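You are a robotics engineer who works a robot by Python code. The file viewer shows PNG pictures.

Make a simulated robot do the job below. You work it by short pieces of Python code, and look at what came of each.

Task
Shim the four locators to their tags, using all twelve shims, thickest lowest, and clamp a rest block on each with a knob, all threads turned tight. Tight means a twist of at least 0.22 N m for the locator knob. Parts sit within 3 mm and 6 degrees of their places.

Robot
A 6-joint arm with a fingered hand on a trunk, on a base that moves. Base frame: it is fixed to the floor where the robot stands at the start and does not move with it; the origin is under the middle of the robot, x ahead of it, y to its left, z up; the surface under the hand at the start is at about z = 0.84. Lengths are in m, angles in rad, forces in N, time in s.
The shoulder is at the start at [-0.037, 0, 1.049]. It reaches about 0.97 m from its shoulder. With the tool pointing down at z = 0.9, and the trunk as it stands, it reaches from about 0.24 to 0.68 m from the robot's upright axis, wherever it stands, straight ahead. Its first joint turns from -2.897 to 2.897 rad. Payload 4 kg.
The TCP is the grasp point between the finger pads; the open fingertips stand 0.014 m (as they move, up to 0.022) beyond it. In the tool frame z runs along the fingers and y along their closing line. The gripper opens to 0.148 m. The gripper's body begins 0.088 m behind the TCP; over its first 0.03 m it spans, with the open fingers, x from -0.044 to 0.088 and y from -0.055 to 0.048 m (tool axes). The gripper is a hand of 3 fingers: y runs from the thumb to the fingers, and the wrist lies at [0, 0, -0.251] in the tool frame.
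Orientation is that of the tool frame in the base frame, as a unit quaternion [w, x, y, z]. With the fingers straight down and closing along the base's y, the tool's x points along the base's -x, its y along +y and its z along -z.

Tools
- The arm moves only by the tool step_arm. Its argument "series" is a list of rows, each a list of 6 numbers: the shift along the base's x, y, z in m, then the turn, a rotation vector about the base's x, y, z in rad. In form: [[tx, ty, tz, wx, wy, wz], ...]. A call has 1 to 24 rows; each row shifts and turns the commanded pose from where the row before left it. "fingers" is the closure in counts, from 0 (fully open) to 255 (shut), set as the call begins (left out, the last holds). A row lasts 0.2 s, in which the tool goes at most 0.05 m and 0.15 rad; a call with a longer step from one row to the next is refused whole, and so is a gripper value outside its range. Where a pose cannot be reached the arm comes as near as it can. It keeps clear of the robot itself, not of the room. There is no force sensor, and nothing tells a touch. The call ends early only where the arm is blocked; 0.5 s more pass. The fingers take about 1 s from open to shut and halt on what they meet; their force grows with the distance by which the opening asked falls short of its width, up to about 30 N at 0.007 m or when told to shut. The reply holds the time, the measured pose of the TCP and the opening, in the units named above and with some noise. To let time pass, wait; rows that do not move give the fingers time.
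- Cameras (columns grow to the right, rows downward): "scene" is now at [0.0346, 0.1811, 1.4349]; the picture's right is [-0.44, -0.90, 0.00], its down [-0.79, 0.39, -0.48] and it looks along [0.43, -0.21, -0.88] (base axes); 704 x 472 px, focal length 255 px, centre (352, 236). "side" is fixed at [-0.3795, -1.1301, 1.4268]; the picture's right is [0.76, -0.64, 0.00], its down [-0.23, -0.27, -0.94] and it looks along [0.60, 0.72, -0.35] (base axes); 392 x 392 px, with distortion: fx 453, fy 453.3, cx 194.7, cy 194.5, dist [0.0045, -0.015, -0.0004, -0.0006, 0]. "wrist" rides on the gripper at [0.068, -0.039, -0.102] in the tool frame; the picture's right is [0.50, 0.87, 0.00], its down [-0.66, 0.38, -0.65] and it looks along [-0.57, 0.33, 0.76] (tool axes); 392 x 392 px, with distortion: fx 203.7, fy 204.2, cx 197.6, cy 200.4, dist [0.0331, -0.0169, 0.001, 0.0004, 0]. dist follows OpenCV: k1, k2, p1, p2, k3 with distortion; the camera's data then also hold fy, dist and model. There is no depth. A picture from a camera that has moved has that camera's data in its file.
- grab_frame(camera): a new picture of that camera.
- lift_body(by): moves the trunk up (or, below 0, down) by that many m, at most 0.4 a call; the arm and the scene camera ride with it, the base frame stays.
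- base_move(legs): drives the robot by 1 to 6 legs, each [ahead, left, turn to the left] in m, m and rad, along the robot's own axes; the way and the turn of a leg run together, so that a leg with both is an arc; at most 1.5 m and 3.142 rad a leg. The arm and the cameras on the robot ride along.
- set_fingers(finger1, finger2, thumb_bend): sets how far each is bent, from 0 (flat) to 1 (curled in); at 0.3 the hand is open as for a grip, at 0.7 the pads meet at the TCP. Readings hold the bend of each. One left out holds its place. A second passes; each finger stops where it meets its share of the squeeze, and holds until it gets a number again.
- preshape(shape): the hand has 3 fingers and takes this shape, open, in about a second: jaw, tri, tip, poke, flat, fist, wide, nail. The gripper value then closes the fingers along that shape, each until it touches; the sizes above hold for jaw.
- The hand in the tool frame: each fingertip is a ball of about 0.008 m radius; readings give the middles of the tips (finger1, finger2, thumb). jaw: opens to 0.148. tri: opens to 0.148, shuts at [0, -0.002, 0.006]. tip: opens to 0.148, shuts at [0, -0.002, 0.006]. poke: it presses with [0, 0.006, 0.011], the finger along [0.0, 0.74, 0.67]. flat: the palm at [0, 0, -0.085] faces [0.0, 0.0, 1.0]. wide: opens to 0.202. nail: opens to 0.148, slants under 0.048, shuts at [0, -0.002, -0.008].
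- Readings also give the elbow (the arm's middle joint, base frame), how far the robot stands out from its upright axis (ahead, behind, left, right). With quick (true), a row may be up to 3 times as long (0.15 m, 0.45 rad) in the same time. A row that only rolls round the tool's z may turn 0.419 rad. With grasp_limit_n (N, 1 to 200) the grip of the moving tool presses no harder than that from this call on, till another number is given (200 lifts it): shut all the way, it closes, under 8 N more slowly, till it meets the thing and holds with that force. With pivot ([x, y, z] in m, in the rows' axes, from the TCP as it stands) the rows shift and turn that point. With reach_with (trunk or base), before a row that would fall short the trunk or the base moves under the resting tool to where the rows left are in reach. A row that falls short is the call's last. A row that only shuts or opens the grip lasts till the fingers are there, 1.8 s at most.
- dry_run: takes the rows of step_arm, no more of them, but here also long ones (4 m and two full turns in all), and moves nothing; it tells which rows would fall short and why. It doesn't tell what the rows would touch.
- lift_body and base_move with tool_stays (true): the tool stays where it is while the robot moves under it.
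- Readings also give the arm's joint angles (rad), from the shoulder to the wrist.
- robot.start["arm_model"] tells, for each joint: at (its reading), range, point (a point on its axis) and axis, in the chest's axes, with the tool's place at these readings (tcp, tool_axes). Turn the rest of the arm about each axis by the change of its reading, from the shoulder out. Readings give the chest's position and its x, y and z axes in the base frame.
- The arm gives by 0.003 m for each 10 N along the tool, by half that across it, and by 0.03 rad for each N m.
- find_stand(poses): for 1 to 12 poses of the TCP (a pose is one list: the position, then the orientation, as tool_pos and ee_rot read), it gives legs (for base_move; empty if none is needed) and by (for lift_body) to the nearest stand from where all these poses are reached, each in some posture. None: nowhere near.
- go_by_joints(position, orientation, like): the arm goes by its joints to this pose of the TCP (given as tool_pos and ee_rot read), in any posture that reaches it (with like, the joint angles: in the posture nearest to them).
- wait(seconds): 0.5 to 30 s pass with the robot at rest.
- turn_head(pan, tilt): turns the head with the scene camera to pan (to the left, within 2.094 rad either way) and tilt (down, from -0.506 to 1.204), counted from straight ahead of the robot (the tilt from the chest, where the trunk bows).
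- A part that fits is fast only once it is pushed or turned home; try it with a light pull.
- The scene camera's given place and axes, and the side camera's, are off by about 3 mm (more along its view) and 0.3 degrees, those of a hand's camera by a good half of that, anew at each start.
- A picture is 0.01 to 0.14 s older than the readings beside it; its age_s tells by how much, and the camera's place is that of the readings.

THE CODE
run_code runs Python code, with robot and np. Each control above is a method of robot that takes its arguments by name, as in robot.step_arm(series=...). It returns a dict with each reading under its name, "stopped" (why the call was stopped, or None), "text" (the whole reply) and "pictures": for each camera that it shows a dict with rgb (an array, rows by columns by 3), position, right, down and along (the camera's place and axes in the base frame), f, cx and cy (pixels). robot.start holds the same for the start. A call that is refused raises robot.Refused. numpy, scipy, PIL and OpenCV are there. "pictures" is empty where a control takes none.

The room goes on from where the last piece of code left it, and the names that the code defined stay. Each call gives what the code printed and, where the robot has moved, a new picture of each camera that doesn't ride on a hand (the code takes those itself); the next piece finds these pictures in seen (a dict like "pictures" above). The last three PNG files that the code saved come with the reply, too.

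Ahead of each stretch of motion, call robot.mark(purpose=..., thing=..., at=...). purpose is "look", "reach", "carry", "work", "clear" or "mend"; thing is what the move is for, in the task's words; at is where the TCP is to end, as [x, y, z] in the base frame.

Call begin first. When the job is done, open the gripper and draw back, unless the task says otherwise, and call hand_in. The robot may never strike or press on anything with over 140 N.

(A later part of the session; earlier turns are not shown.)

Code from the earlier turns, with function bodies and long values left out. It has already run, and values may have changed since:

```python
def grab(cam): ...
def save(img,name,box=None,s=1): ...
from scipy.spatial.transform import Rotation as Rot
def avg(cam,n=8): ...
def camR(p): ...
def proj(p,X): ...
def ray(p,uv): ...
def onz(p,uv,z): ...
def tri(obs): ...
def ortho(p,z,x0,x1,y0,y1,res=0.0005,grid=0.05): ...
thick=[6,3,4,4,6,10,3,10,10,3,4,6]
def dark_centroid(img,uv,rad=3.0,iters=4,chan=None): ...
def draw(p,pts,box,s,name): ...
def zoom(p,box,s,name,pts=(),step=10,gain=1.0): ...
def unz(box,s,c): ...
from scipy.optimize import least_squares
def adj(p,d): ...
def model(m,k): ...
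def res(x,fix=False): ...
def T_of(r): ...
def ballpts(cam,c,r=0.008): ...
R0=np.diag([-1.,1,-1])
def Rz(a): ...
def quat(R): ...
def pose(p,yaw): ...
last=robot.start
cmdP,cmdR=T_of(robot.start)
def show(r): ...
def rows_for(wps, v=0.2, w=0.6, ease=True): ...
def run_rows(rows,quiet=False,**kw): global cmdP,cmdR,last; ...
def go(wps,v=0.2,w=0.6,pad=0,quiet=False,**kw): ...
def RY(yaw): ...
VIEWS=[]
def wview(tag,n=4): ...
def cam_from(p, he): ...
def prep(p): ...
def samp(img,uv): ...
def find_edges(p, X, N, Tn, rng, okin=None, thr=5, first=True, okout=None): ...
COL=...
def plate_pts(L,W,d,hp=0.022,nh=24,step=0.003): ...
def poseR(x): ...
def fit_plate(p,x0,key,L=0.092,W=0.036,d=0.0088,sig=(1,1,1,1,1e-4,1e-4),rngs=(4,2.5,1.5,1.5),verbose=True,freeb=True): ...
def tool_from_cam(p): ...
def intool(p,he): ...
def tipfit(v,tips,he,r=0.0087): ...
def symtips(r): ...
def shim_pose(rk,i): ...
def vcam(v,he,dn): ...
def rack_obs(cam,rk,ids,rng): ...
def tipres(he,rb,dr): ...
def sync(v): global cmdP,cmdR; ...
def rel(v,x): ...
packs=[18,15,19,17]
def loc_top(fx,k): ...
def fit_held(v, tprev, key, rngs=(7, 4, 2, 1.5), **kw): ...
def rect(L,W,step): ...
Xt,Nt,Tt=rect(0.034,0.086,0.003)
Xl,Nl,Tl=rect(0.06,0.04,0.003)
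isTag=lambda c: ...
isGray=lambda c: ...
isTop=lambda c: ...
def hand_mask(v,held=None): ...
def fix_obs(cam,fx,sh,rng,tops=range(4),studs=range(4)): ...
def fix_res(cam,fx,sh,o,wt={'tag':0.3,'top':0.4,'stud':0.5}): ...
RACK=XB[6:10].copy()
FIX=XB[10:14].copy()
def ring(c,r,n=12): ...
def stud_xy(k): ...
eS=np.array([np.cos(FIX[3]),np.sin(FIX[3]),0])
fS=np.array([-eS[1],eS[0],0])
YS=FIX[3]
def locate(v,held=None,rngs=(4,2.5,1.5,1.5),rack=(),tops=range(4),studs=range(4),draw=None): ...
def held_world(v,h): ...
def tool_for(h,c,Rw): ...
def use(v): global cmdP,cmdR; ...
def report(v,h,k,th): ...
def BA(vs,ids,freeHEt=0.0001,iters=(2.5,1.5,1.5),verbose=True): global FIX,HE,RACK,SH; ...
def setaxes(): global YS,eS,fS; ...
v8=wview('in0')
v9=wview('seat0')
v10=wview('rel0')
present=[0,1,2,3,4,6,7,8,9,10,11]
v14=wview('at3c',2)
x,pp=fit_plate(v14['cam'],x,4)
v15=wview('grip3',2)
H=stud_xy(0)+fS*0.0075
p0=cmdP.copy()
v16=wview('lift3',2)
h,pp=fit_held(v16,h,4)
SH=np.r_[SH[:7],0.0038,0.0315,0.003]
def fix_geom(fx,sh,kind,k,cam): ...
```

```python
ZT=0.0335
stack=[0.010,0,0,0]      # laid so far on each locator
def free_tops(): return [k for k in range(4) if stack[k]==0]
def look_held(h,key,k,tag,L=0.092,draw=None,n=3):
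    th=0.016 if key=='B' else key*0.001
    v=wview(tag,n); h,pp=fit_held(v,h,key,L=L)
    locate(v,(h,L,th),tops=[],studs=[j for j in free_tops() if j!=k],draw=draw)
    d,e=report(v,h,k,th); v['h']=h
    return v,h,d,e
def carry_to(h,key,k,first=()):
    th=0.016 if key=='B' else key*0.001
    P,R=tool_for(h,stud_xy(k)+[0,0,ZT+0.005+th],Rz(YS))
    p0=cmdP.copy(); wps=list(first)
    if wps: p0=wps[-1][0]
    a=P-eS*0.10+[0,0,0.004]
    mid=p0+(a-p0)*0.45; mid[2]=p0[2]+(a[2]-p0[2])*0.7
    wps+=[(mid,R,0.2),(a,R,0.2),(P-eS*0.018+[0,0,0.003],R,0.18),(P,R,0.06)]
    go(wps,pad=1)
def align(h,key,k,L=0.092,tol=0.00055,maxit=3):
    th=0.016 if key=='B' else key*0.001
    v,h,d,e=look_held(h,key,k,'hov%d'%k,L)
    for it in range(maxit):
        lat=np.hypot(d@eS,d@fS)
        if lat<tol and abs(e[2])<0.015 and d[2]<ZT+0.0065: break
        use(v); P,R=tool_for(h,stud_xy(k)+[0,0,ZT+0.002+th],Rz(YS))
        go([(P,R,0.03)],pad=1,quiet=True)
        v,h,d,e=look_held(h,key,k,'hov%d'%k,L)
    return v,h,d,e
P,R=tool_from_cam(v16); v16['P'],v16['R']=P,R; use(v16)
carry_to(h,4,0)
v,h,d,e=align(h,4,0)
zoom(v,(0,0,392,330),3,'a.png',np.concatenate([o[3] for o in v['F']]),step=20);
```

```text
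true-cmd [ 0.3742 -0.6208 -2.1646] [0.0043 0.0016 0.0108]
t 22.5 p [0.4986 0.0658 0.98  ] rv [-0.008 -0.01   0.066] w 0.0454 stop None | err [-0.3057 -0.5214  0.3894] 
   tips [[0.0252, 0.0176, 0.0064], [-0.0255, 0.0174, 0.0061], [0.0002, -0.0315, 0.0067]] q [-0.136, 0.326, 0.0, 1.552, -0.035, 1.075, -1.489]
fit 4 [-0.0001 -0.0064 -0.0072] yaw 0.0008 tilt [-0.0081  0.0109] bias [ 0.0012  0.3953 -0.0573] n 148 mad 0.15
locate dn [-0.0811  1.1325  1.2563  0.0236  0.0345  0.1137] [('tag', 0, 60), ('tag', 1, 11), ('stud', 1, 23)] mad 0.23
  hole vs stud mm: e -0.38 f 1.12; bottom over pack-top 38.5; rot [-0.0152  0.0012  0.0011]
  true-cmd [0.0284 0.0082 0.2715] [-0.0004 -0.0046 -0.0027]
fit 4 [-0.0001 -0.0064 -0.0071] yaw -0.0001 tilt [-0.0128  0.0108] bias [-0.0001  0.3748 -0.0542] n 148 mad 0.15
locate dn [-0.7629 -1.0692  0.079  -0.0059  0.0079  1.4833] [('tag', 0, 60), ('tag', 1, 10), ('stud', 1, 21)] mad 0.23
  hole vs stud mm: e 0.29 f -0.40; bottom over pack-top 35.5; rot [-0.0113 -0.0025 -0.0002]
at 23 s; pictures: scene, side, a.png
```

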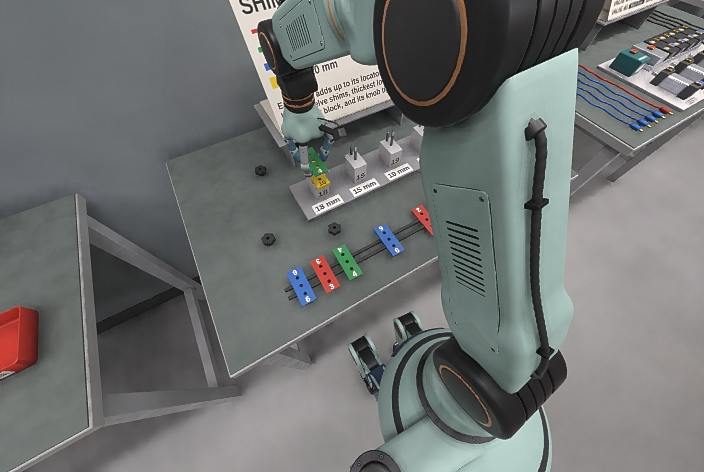

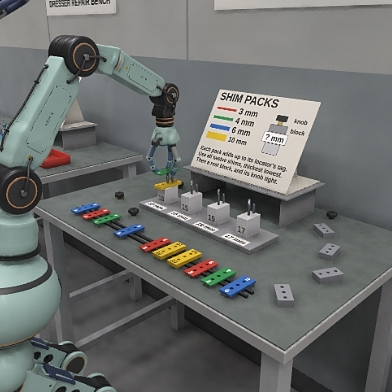

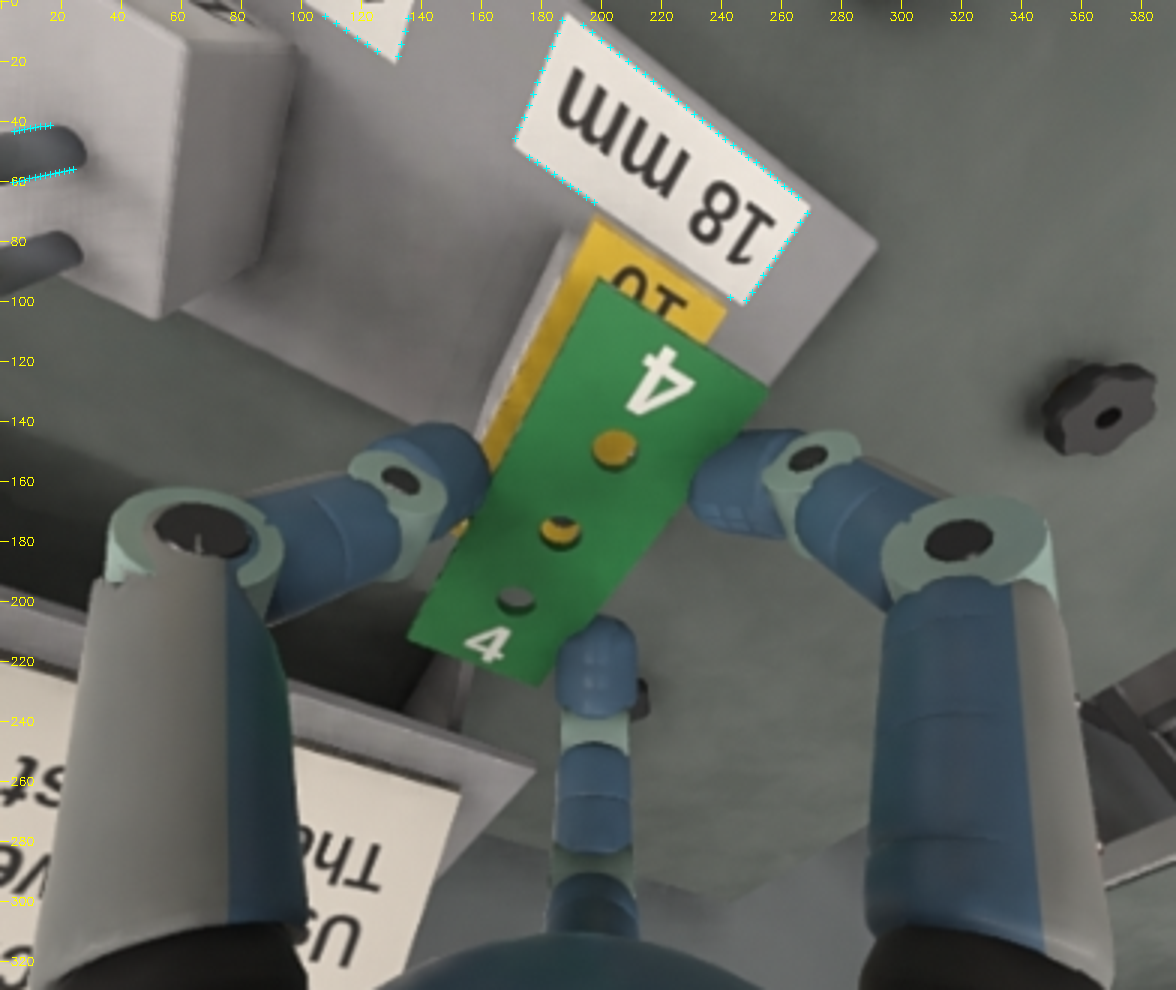

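```python
def insert(v,h,d,key,k,L=0.092,gap=0.003):
    th=0.016 if key=='B' else key*0.001
    use(v); dz=(ZT-0.007)-d[2]
    go([(cmdP+[-d[0]*0.7,-d[1]*0.7,dz],cmdR,0.03)],quiet=True)
    v,h2,d2,e2=look_held(h,key,k,'in%d'%k,L)
    if h2[2]-h[2]>0.0015 or d2[2]>ZT-0.003 or np.hypot(*e2[:2])>0.07:
        print('NOT IN'); return False,v,h2,d2
    use(v); seat=-packs[k]*0.001+stack[k]
    Rn=Rz(-e2[2])@cmdR
    go([(cmdP+[-d2[0]*0.5,-d2[1]*0.5,seat+gap-d2[2]],Rn,0.045)],quiet=True)
    v,h3,d3,e3=look_held(h2,key,k,'seat%d'%k,L)
    print('  over seat mm %.1f'%((d3[2]-seat)*1000))
    ok=(d3[2]-seat)<gap+0.004 and np.hypot(*e3[:2])<0.09
    return ok,v,h3,d3
ok,v,h,d=insert(v,h,d,4,0); print(ok)
zoom(v,(60,40,330,300),4,'a.png');
```

```text
true-cmd [ 0.3255 -0.3038 -0.0599] [-0.0066 -0.0022  0.0007]
fit 4 [-0.0002 -0.0066 -0.007 ] yaw 0.0028 tilt [-0.011  0.01 ] bias [-0.0634  0.2799 -0.0579] n 149 mad 0.18
locate dn [-0.9768  0.3281 -0.0993  0.106  -0.0298 -0.0211] [('tag', 0, 63), ('tag', 1, 10), ('stud', 1, 7)] mad 0.21
  hole vs stud mm: e -0.03 f 0.22; bottom over pack-top 26.9; rot [-0.0105 -0.0024  0.0033]
  true-cmd [-0.1012  0.5663  0.358 ] [-0.001   0.0008  0.0006]
fit 4 [-0.0002 -0.0067 -0.0073] yaw 0.0018 tilt [-0.0126  0.0236] bias [-0.0125  0.3587  0.0009] n 117 mad 0.11
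locate dn [ 0.6326 -0.1245  0.5009 -0.0654 -0.0522  0.3529] [('tag', 0, 77), ('tag', 1, 8)] mad 0.28
  hole vs stud mm: e 0.03 f 0.16; bottom over pack-top -5.9; rot [-0.0056  0.0084 -0.0079]
  over seat mm 2.1
True
at 25 s; pictures: scene, side, a.png
```

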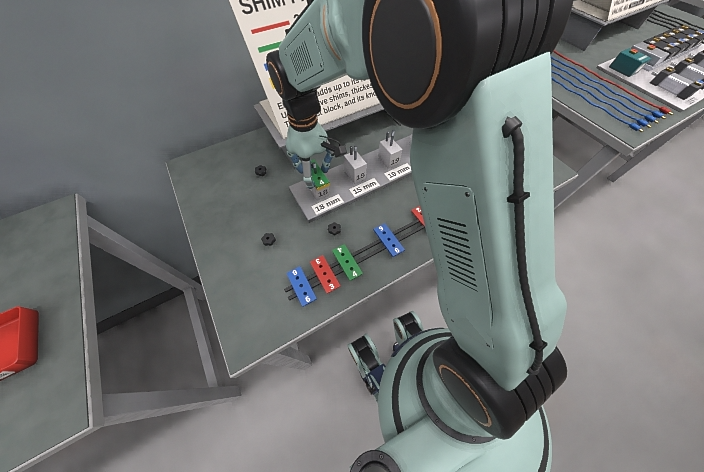

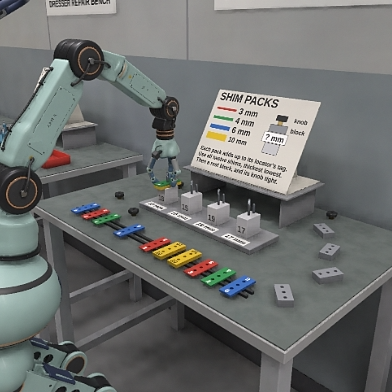

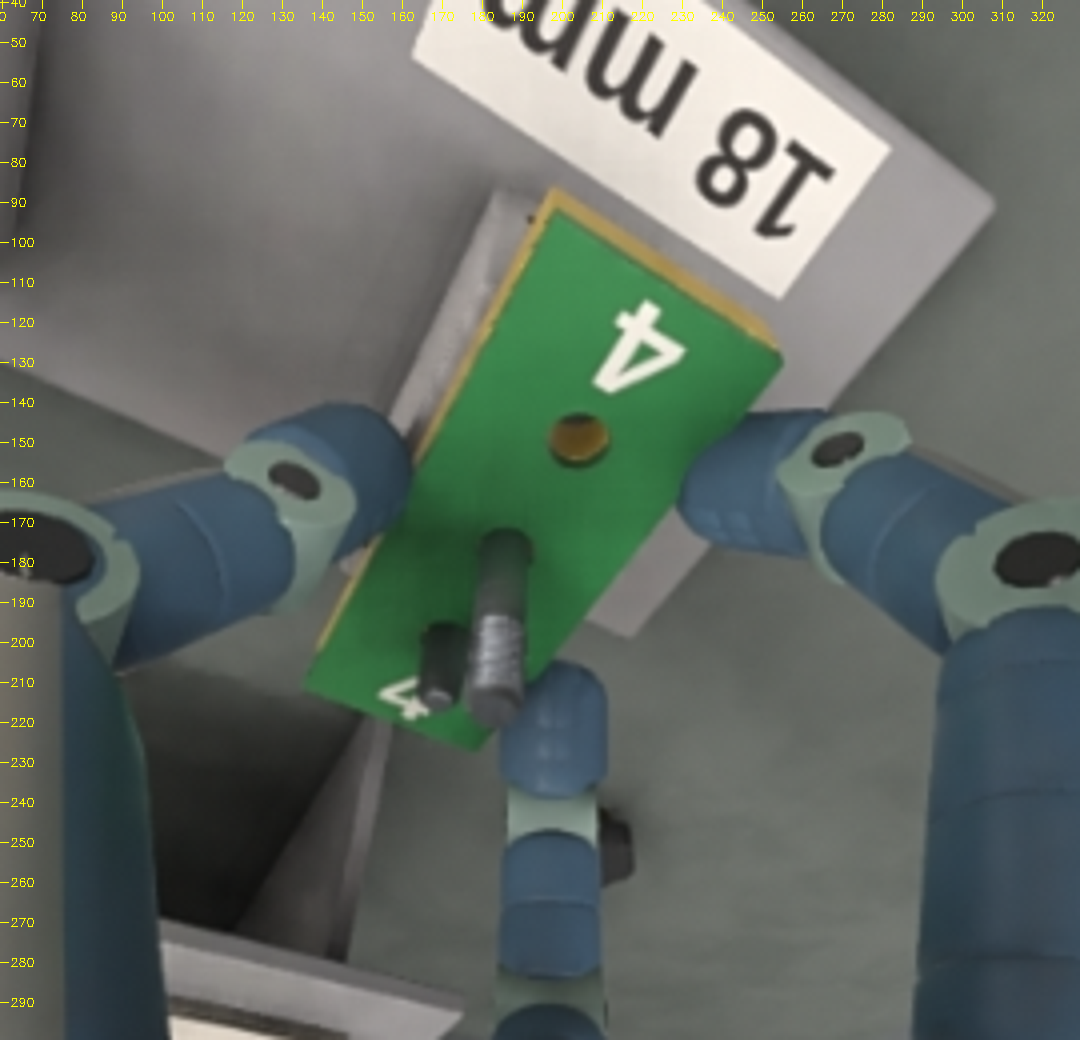

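```python
def fl(p): return [round(float(z),4) for z in p]
def release(v,key,k,thing,opening=141):
    use(v); robot.mark(purpose='clear',thing=thing,at=fl(cmdP+[-0.035,0,0.052]))
    run_rows([[0.]*6]*2,quiet=True,fingers=opening)
    stack[k]+=0.016 if key=='B' else key*0.001
    v=wview('rel%d'%k,2); locate(v,None,tops=[],studs=[])
    x,pp=fit_plate(v['cam'],np.r_[loc_top(FIX,k)+[0,0,stack[k]],YS,0,0],key,L=0.068 if key=='B' else 0.092,sig=(1,1,1,1,1,1))
    print('  LAID: rel. to seat mm',(x[:3]-loc_top(FIX,k)-[0,0,stack[k]])*1000,'tilt',x[4:6]); use(v)
    p0=cmdP.copy()
    return [(p0+[0,0,0.03],RY(YS),0.12),(p0+[-0.035,0,0.052],RY(YS),0.2)],v
def pick_shim(i,first):
    th=thick[i]; c=shim_pose(RACK,i)[0]; g=c+fS*0.0082
    zg={3:0.8535,4:0.854,6:0.8548,10:0.8565}[th]
    robot.mark(purpose='reach',thing='%d mm shim'%th,at=fl([g[0],g[1],zg]))
    p0=first[-1][0]; dxy=p0[:2]-g[:2]; dxy*=0.035/np.linalg.norm(dxy)
    mid=np.r_[p0[:2]*0.65+g[:2]*0.35,max(p0[2]-0.005,0.975)]
    go(first+[(mid,RY(YS),0.23),(np.r_[g[:2]+dxy,0.92],RY(YS),0.23),(np.r_[g[:2],0.888],RY(YS),0.16),(np.r_[g[:2],0.876],RY(YS),0.06)],pad=1,quiet=True)
    v=wview('hovS%d'%i,2); locate(v,None,rack=[j for j in present if abs(j-i)<=2],tops=[],studs=[])
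    x,pp=fit_plate(v['cam'],np.r_[c,YS,0,0],th); use(v)
    assert np.linalg.norm(x[:3]-c)<0.003
    g=x[:3]+fS*0.0082; g[2]=zg
    go([(g+[0,0,0.010],RY(x[3]),0.06),(g,RY(x[3]),0.03)],pad=1,quiet=True)
    v=wview('atS%d'%i,2); locate(v,None,rack=[j for j in present if abs(j-i)<=2],tops=[],studs=[])
    x,pp=fit_plate(v['cam'],x,th); t=rel(v,x)[0]; print('  in tool',t*1000,'z',v['P'][2]); use(v)
    want={3:0.0080,4:0.0071,6:0.0055,10:0.003}[th]
    if t[2]>want+{3:0.0005,4:0.0007,6:0.0012,10:0.002}[th] or abs(t[0])>0.002 or abs(t[1]+0.0082)>0.002:
        g=x[:3]+fS*0.0082; g[2]=cmdP[2]-max(t[2]-want+0.0005,0)
        go([(g,cmdR,0.03)],pad=1,quiet=True)
        v=wview('atS%d'%i,2); locate(v,None,rack=[j for j in present if abs(j-i)<=2],tops=[],studs=[])
        x,pp=fit_plate(v['cam'],x,th); t=rel(v,x)[0]; print('  in tool',t*1000,'z',v['P'][2]); use(v)
    run_rows([[0.]*6],fingers=176,grasp_limit_n=7 if th<10 else 9)
    v=wview('gripS%d'%i,2); h,pp=fit_held(v,np.r_[R0@t,0,0,0],th)
    present.remove(i)
    return h,v
def lift_wps():
    p0=cmdP.copy(); return [(p0+[0,0,0.006],cmdR,0.03),(p0+[0,0,0.035],RY(YS),0.1)]
def mark_carry(thing,k):
    robot.mark(purpose='carry',thing=thing,at=fl(loc_top(FIX,k)+fS*0.007+[0,0,stack[k]+0.013]))
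present.remove(3)
wps,vr=release(v,4,0,'4 mm shim')
h,vg=pick_shim(2,wps)
mark_carry('4 mm shim',0); carry_to(h,4,0,lift_wps())
v,h,d,e=align(h,4,0)
zoom(vr,(60,40,330,300),3,'a.png');zoom(v,(0,0,392,330),3,'b.png',np.concatenate([o[3] for o in v['F']]),step=20);
```

```text
true-cmd [ 0.0996  0.0108 -0.5845] [ 0.0073 -0.0026 -0.007 ]
locate dn [ 0.6706 -0.1092  0.394  -0.0541 -0.0494  0.789 ] [('tag', 0, 76), ('tag', 1, 8)] mad 0.27
fit 4 [0.4997 0.0588 0.9285] yaw 0.0613 tilt [-0.0133  0.0163] bias [-0.0302  0.2961 -0.0171] n 114 mad 0.12
  LAID: rel. to seat mm [-0.108   0.0723  2.251 ] tilt [-0.0133  0.0163]
  true-cmd [0.073  0.1774 0.143 ] [-0.0001 -0.0008  0.001 ]
locate dn [-0.3837  0.7958  0.8407  0.0589  0.0042  0.1193] [('tag', 0, 14)] mad 0.29
fit 4 [0.2677 0.0803 0.8484] yaw 0.0655 tilt [-0. -0.] bias [-0.0099 -0.0872  0.0331] n 149 mad 0.07
  true-cmd [-1.551   0.8521 -0.0939] [-0.0008  0.0062  0.0007]
locate dn [ 0.4772  0.309   0.5283 -0.064  -0.0775 -0.0255] [('tag', 0, 12)] mad 0.29
fit 4 [0.2677 0.0803 0.8482] yaw 0.0658 tilt [-0. -0.] bias [ 0.0158 -0.0576  0.0042] n 138 mad 0.07
  in tool [-0.384  -7.2479  6.9843] z 0.8551918902767633
  true-cmd [-0.2635 -0.9225  1.1919] [-0.0033 -0.0001  0.0001]
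t 31.0 p [0.2666 0.0862 0.8544] rv [-0.008  0.002  0.064] w 0.0504 stop None | err [-0.2809 -1.3503 -0.7919] 
   tips [[0.0227, 0.014, 0.0043], [-0.0235, 0.0147, 0.0042], [-0.0007, -0.0342, 0.005]] q [-0.297, 0.089, 0.0, 2.436, -0.14, 0.449, -1.218]
fit 4 [ 0.0006 -0.0086 -0.006 ] yaw 0.0016 tilt [0.0132 0.0012] bias [-0.0139 -0.0694 -0.0063] n 146 mad 0.08
t 33.9 p [0.5014 0.0654 0.9762] rv [-0.008 -0.004  0.07 ] w 0.0478 stop None | err [ 2.8057 -1.9009 -2.4068] 
   tips [[0.0226, 0.0157, 0.0041], [-0.0221, 0.0149, 0.005], [-0.0006, -0.0329, 0.0048]] q [-0.138, 0.337, 0.0, 1.543, -0.038, 1.08, -1.487]
fit 4 [ 0.0011 -0.0078 -0.0073] yaw -0.0036 tilt [-0.0006 -0.0062] bias [ 0.1743  0.0627 -0.092 ] n 141 mad 0.12
locate dn [ 0.163   1.0081 -0.1122  0.0154 -0.0567  0.1323] [('tag', 0, 59), ('tag', 1, 10), ('stud', 1, 20)] mad 0.18
  hole vs stud mm: e 2.49 f 0.11; bottom over pack-top 36.2; rot [-0.0107 -0.0097 -0.0018]
  true-cmd [ 1.9578 -0.4454 -0.9438] [ 0.0025 -0.0014  0.0034]
fit 4 [ 0.0003 -0.0078 -0.0063] yaw 0.0009 tilt [0.     0.0178] bias [-0.1076  0.3886 -0.0408] n 149 mad 0.10
locate dn [-0.2459 -0.0347  0.6085 -0.0171  0.0501  1.0362] [('tag', 0, 59), ('tag', 1, 11), ('stud', 1, 14)] mad 0.18
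  hole vs stud mm: e -0.50 f 0.53; bottom over pack-top 35.9; rot [0.0031 0.0223 0.0023]
  true-cmd [ 0.3568  0.4592 -0.6095] [ 0.0042 -0.0016 -0.0021]
fit 4 [ 0.0004 -0.0078 -0.0062] yaw 0.0003 tilt [-0.0003  0.0162] bias [-0.0731  0.4498 -0.0426] n 144 mad 0.11
locate dn [-0.7513  1.2391 -0.0704  0.0536 -0.0111  1.8038] [('tag', 0, 60), ('tag', 1, 11), ('stud', 1, 19)] mad 0.21
  hole vs stud mm: e -0.44 f -0.55; bottom over pack-top 36.0; rot [-0.0051  0.0066  0.0021]
  true-cmd [-0.4079 -0.5492  0.3215] [-0.0048  0.0082  0.0027]
fit 4 [ 0.001  -0.0077 -0.0073] yaw -0.0024 tilt [ 0.0194 -0.0046] bias [ 0.0808 -0.0597 -0.0797] n 143 mad 0.10
locate dn [-0.5912  0.5636  0.1185  0.0732  0.0075  0.0779] [('tag', 0, 61), ('tag', 1, 8), ('stud', 1, 15)] mad 0.25
  hole vs stud mm: e 0.79 f 0.60; bottom over pack-top 34.7; rot [ 0.0202 -0.0255 -0.0004]
at 37 s; pictures: scene, side, a.png, b.png
```

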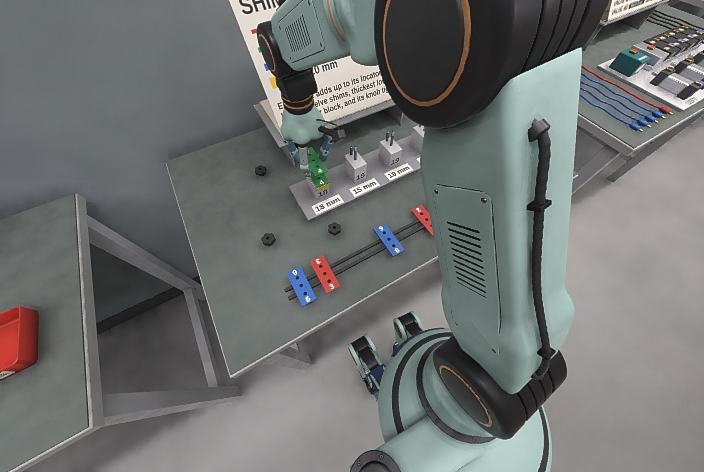

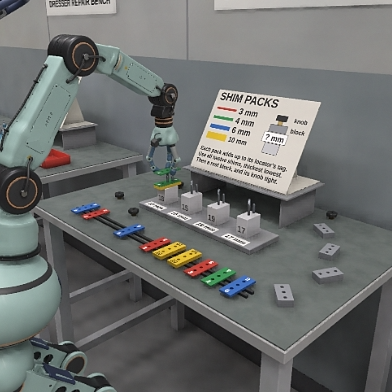

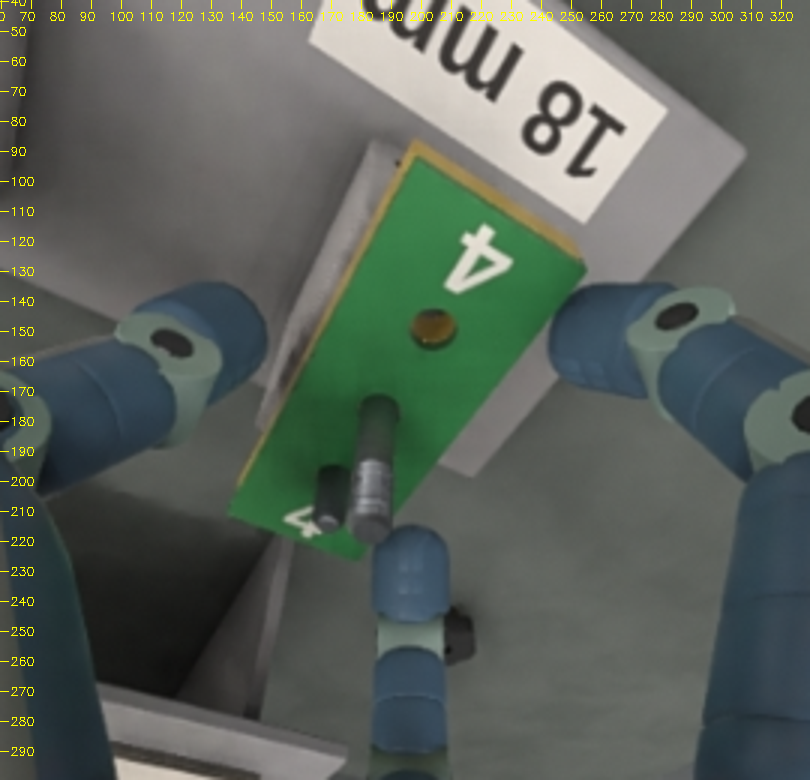

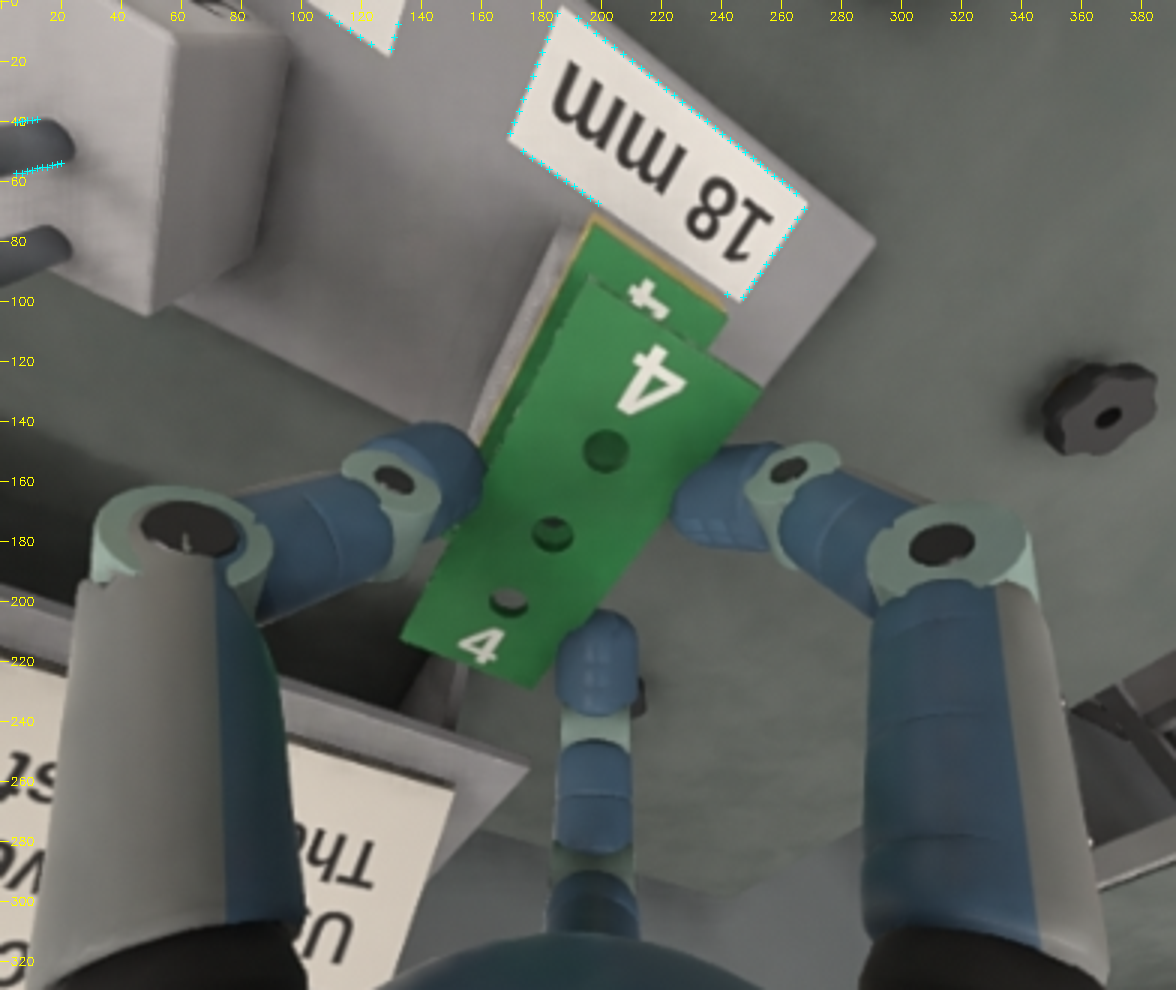

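```python
def fit_plate(p,x0,key,L=0.092,W=0.036,d=0.0088,sig=(1,1,1,1,1e-4,1e-4),rngs=(4,2.5,1.5,1.5),verbose=True,freeb=True):
    th=0.016 if key=='B' else key*0.001
    X,N,Tn,K=plate_pts(L,W,d); x0=np.r_[x0,0,0,0]; x=x0.copy(); sg=np.r_[sig,0.00003,0.00003,0.0001]
    def pts(x): return (X+N*x[6:][K][:,None])@poseR(x).T+x[:3]
    for rng in rngs:
        R=poseR(x); Pw=pts(x); uv,n,ok=find_edges(p,Pw,N@R.T,Tn@R.T,rng,COL[key])
        # width in px of the wall seen below each edge
        wpx=((proj(p,Pw-R[:,2]*th)-proj(p,Pw))*n).sum(1)
        sgm=np.where((wpx>0.2)&(wpx<3.2)&(K<2),0.25+0.8*np.minimum(wpx,2),0.25)
        sh=np.where((wpx>0.2)&(wpx<3.2)&(K<2),0.35*np.minimum(wpx,2),0)
        f=lambda y: np.r_[(((proj(p,pts(y)[ok])-uv[ok])*n[ok]).sum(1)+sh[ok])/sgm[ok],(y-x0)/sg]
        S=least_squares(f,x,loss='soft_l1' if rng>2 else 'cauchy',x_scale=0.001); x=S.x
    r=S.fun[:ok.sum()]*0.25
    if verbose: print('fit',key,x[:3],'yaw %.4f'%x[3],'tilt',x[4:6],'bias',x[6:]*1000,'n',ok.sum(),'mad %.2f'%np.median(np.abs(r)))
    return x[:6],uv[ok]
for w in VIEWS[-14:]:
    if 'h' in w:
        print(w['tag'],end=' '); hh,_=fit_held(w,w['h'],4); report(w,hh,0,0.004)
x,pp=fit_plate(vr['cam'],np.r_[loc_top(FIX,0)+[0,0,0.014],YS,0,0],4,sig=(1,1,1,1,1,1)); print((x[:3]-loc_top(FIX,0)-[0,0,0.014])*1000)
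x,pp=fit_plate(vr['cam'],np.r_[loc_top(FIX,0)+[0,0,0.014],YS,0,0],4); print((x[:3]-loc_top(FIX,0)-[0,0,0.014])*1000)
x,pp=fit_plate(v10['cam'],np.r_[loc_top(FIX,0)+[0,0,0.01],YS,0,0],10); print((x[:3]-loc_top(FIX,0)-[0,0,0.01])*1000)
```

```text
hov0 fit 4 [ 0.0002 -0.0062 -0.0078] yaw -0.0040 tilt [-0.0081 -0.001 ] bias [-0.0059  0.0086 -0.0686] n 148 mad 0.10
  hole vs stud mm: e 0.02 f 1.36; bottom over pack-top 37.9; rot [-0.0143 -0.0106 -0.0037]
hov0 fit 4 [ 0.0003 -0.0061 -0.0078] yaw -0.0047 tilt [-0.0132 -0.0013] bias [-0.006   0.0066 -0.0768] n 147 mad 0.12
  hole vs stud mm: e 0.74 f -0.11; bottom over pack-top 34.9; rot [-0.0108 -0.0146 -0.0048]
in0 fit 4 [ 0.0005 -0.0062 -0.0082] yaw -0.0036 tilt [-0.0111 -0.0069] bias [-0.0062  0.0039 -0.0935] n 150 mad 0.15
  hole vs stud mm: e 0.75 f 0.65; bottom over pack-top 25.7; rot [-0.0094 -0.0193 -0.0031]
seat0 fit 4 [ 0.0002 -0.0064 -0.0078] yaw -0.0028 tilt [-0.0166  0.0127] bias [-0.002   0.0013 -0.0326] n 117 mad 0.07
  hole vs stud mm: e 0.40 f 0.38; bottom over pack-top -6.4; rot [-0.0088 -0.0026 -0.0127]
hov0 fit 4 [ 0.001  -0.0079 -0.0071] yaw -0.0021 tilt [ 0.007  -0.0037] bias [ 0.0048  0.0029 -0.075 ] n 142 mad 0.10
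  hole vs stud mm: e 2.33 f 0.09; bottom over pack-top 36.4; rot [-0.0034 -0.0068 -0.0003]
hov0 fit 4 [ 0.0008 -0.0076 -0.0071] yaw -0.0033 tilt [0.0012 0.0054] bias [-0.0009  0.0031 -0.0556] n 149 mad 0.10
  hole vs stud mm: e -0.01 f 0.75; bottom over pack-top 35.1; rot [ 0.0052  0.01   -0.0018]
hov0 fit 4 [ 0.0008 -0.0075 -0.007 ] yaw -0.0033 tilt [0.0035 0.0026] bias [-0.0023  0.0045 -0.0491] n 142 mad 0.10
  hole vs stud mm: e 0.08 f -0.30; bottom over pack-top 35.2; rot [-0.0002 -0.0067 -0.0014]
hov0 fit 4 [ 0.0008 -0.0077 -0.007 ] yaw -0.0005 tilt [ 0.0211 -0.0006] bias [-0.0035  0.0017 -0.0705] n 145 mad 0.10
  hole vs stud mm: e 0.61 f 0.55; bottom over pack-top 35.0; rot [ 0.0217 -0.0214  0.0016]
fit 4 [0.5002 0.0591 0.9276] yaw 0.0568 tilt [-0.0135  0.0025] bias [-0.0026  0.0005 -0.0449] n 114 mad 0.06
[0.3861 0.4405 1.393 ]
fit 4 [0.5003 0.0592 0.9274] yaw 0.0559 tilt [-0. -0.] bias [-0.0133  0.002  -0.0372] n 112 mad 0.08
[0.5279 0.4952 1.1423]
fit 10 [0.5008 0.0582 0.9231] yaw 0.0665 tilt [-0.  0.] bias [-0.007   0.0069 -0.0582] n 82 mad 0.08
[ 0.9757 -0.4578  0.8359]
at 37 s; pictures: none, as the robot has not moved
```

```python
FIX[2]+=0.001; SH[3]-=0.001; ZT=0.0325
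v,h,d,e=look_held(h,4,0,'hov0')
ok,v,h,d=insert(v,h,d,4,0,gap=0.0025); print(ok)
zoom(v,(60,40,330,300),4,'a.png');
```

```text
fit 4 [ 0.0007 -0.0077 -0.0069] yaw -0.0002 tilt [0.0185 0.0005] bias [-0.0028  0.0019 -0.0701] n 144 mad 0.10
locate dn [-0.5884  0.564   0.1252  0.0616  0.0161  0.1007] [('tag', 0, 61), ('tag', 1, 8), ('stud', 1, 14)] mad 0.24
  hole vs stud mm: e 0.54 f 0.52; bottom over pack-top 34.1; rot [ 0.019  -0.0204  0.0019]
  true-cmd [-0.0127  0.4167  0.2416] [-0.0009 -0.0061  0.0022]
fit 4 [ 0.0012 -0.0076 -0.0073] yaw -0.0040 tilt [ 0.0227 -0.0011] bias [ 0.0026 -0.0024 -0.0604] n 148 mad 0.13
locate dn [-0.3824  1.0019 -0.2132  0.0012  0.0517  0.2001] [('tag', 0, 78), ('tag', 1, 9)] mad 0.23
  hole vs stud mm: e 0.40 f 1.01; bottom over pack-top 24.8; rot [ 0.0209 -0.0207 -0.0024]
  true-cmd [-0.2283  0.6577 -0.3584] [-0.0023  0.0011 -0.0005]
fit 4 [ 0.0009 -0.0074 -0.0068] yaw -0.0025 tilt [ 0.0202 -0.0066] bias [ 0.0006 -0.0046 -0.028 ] n 115 mad 0.13
locate dn [ 0.6418 -0.0478  1.3042 -0.0447 -0.0502  0.2748] [('tag', 0, 78), ('tag', 1, 8)] mad 0.24
  hole vs stud mm: e -0.42 f 0.29; bottom over pack-top -0.5; rot [ 0.021  -0.027  -0.0009]
  over seat mm 3.5
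True
at 39 s; pictures: scene, side, a.png
```

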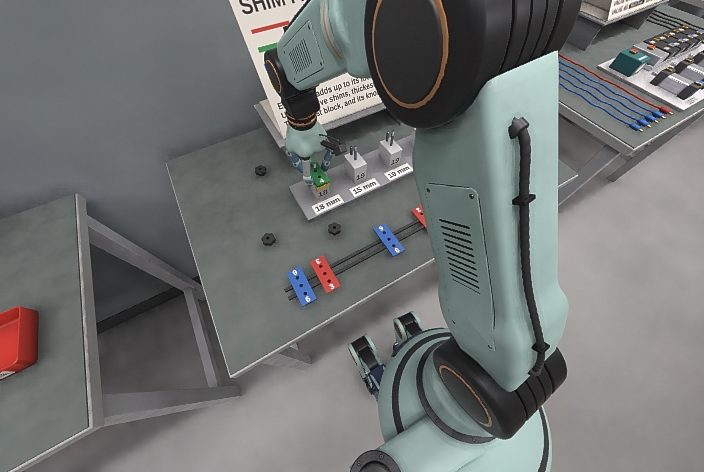

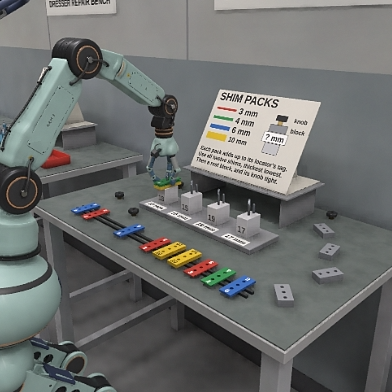

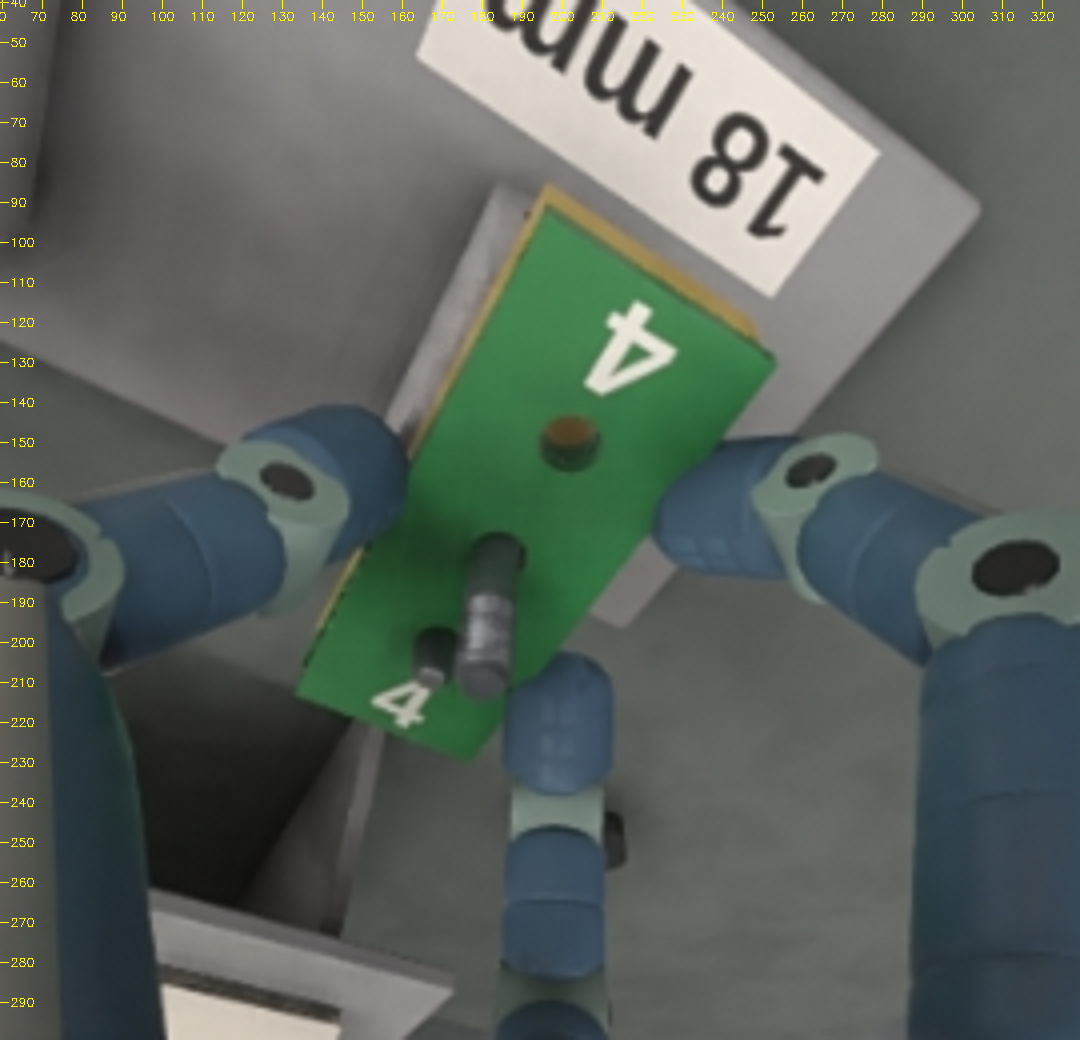

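```python
def align(h,key,k,L=0.092,tol=0.0008,maxit=3):
    th=0.016 if key=='B' else key*0.001
    v,h,d,e=look_held(h,key,k,'hov%d'%k,L)
    for it in range(maxit):
        lat=np.hypot(d@eS,d@fS)
        if lat<tol and abs(e[2])<0.02 and d[2]<ZT+0.007 and np.hypot(*e[:2])<0.045: break
        use(v)
        Rw=Rz(YS) if np.hypot(*e[:2])>0.025 else Rot.from_rotvec([e[0],e[1],0]).as_matrix()@Rz(YS)
        P,R=tool_for(h,stud_xy(k)+[0,0,ZT+0.002]+Rw[:,2]*th,Rw)
        go([(P,R,0.03)],pad=1,quiet=True)
        v,h,d,e=look_held(h,key,k,'hov%d'%k,L)
    assert np.hypot(d@eS,d@fS)<0.0012
    return v,h,d,e
def do_shim(i,k,wps):
    th=thick[i]
    h,vg=pick_shim(i,wps)
    mark_carry('%d mm shim'%th,k); carry_to(h,th,k,lift_wps())
    v,h,d,e=align(h,th,k)
    ok,v,h,d=insert(v,h,d,th,k,gap=0.0025 if stack[k]>0 or th>=6 else 0.003); print('OK' if ok else 'FAILED')
    return ok,v,h,d
wps,vr=release(v,4,0,'4 mm shim')
ok,v,h,d=do_shim(0,1,wps)
zoom(vr,(60,40,330,300),3,'a.png');zoom(v,(0,0,392,330),3,'b.png',step=20);
```

```text
true-cmd [-0.3344 -0.4196  0.5499] [ 0.0022 -0.0007 -0.0025]
locate dn [ 0.6748 -0.0471  1.3606 -0.0425 -0.047   0.2302] [('tag', 0, 78), ('tag', 1, 8)] mad 0.24
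fit 4 [0.4986 0.0584 0.9324] yaw 0.0697 tilt [-0.0215  0.0078] bias [-0.006   0.0003 -0.1045] n 115 mad 0.08
  LAID: rel. to seat mm [-1.1432 -0.2723  1.1129] tilt [-0.0215  0.0078]
  true-cmd [ 0.0704 -0.0033 -0.0203] [-0.     -0.0003 -0.0001]
locate dn [ 0.434  -0.0316  0.2053  0.003  -0.052   1.8684] [] mad 0.23
fit 6 [0.2594 0.2041 0.8501] yaw 0.0667 tilt [-0. -0.] bias [-0.0076 -0.0005  0.0073] n 130 mad 0.07
  true-cmd [-0.7225 -0.0166 -1.1677] [-0.0017 -0.0015  0.0017]
locate dn [ 0.3915  0.5528 -0.1086 -0.0476  0.0699  1.2275] [] mad 0.28
fit 6 [0.2593 0.2041 0.8503] yaw 0.0666 tilt [-0. -0.] bias [-0.0114 -0.0002  0.0002] n 126 mad 0.07
  in tool [-0.2459 -8.4322  5.9134] z 0.8562129958494872
  true-cmd [-0.2725  0.1808  1.413 ] [-0.      0.0027 -0.0052]
t 44.7 p [0.2586 0.211  0.8541] rv [0.    0.004 0.06 ] w 0.0472 stop None | err [ 0.0098 -1.4563 -2.113 ] 
   tips [[0.0231, 0.0141, 0.0053], [-0.0216, 0.0149, 0.0051], [0.0004, -0.0325, 0.0057]] q [-0.644, 0.197, 0.0, 2.288, -0.209, 0.524, -0.813]
fit 6 [ 0.0009 -0.0079 -0.0055] yaw 0.0036 tilt [ 0.0128 -0.0111] bias [ 0.0034 -0.001  -0.0279] n 95 mad 0.07
t 48.4 p [ 0.5075 -0.0534  0.9785] rv [-0.008  0.008  0.068] w 0.046 stop None | err [ 0.9576 -0.3227 -1.6277] 
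   tips [[0.0245, 0.0147, 0.0057], [-0.0252, 0.0163, 0.0062], [-0.0004, -0.0343, 0.0063]] q [0.101, 0.356, 0.0, 1.506, 0.01, 1.108, -1.742]
fit 6 [ 0.0007 -0.0079 -0.0062] yaw 0.0052 tilt [-0.0142 -0.0106] bias [-0.003  -0.0017 -0.0609] n 95 mad 0.09
locate dn [-0.2158  0.843   0.9423  0.055  -0.0121 -0.9738] [('tag', 0, 74), ('tag', 1, 78), ('tag', 2, 12), ('stud', 2, 24)] mad 0.19
  hole vs stud mm: e 1.23 f 0.45; bottom over pack-top 35.4; rot [-0.0229 -0.003   0.0053]
  true-cmd [ 1.3643  0.6617 -1.3498] [ 0.0041 -0.0016  0.0035]
fit 6 [ 0.0008 -0.0082 -0.0057] yaw 0.0069 tilt [ 0.0011 -0.0136] bias [ 0.0018  0.0017 -0.0297] n 116 mad 0.10
locate dn [ 0.2702  0.3093 -0.9718 -0.0758 -0.1055  0.2367] [('tag', 0, 74), ('tag', 1, 78), ('tag', 2, 13), ('stud', 2, 23)] mad 0.19
  hole vs stud mm: e 0.04 f -0.29; bottom over pack-top 34.6; rot [-0.0054 -0.0043 -0.0021]
  true-cmd [-0.0307 -0.1829 -0.3993] [ 0.002   0.0006 -0.0037]
fit 6 [ 0.001  -0.008  -0.0064] yaw 0.0000 tilt [-0.0056 -0.0173] bias [-0.0058 -0.0013 -0.039 ] n 104 mad 0.11
locate dn [ 0.0049  1.2727 -0.5276  0.0014 -0.0561  0.6525] [('tag', 0, 75), ('tag', 1, 78), ('tag', 2, 13), ('stud', 2, 12)] mad 0.18
  hole vs stud mm: e 0.02 f 0.10; bottom over pack-top 25.4; rot [-0.0144 -0.0093 -0.009 ]
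  true-cmd [-0.2433  0.1031  0.4756] [-0.0025 -0.0008 -0.    ]
fit 6 [ 0.0008 -0.0084 -0.006 ] yaw 0.0100 tilt [0.0012 0.0104] bias [ 0.0017 -0.003   0.0016] n 81 mad 0.08
locate dn [ 0.3323  1.4313 -0.1493 -0.2308 -0.0826  0.1581] [('tag', 0, 68), ('tag', 1, 78), ('tag', 2, 10)] mad 0.22
  hole vs stud mm: e -0.41 f -0.13; bottom over pack-top -9.2; rot [-0.0065  0.0234  0.0097]
  over seat mm 5.8
OK
at 52 s; pictures: scene, side, a.png, b.png
```

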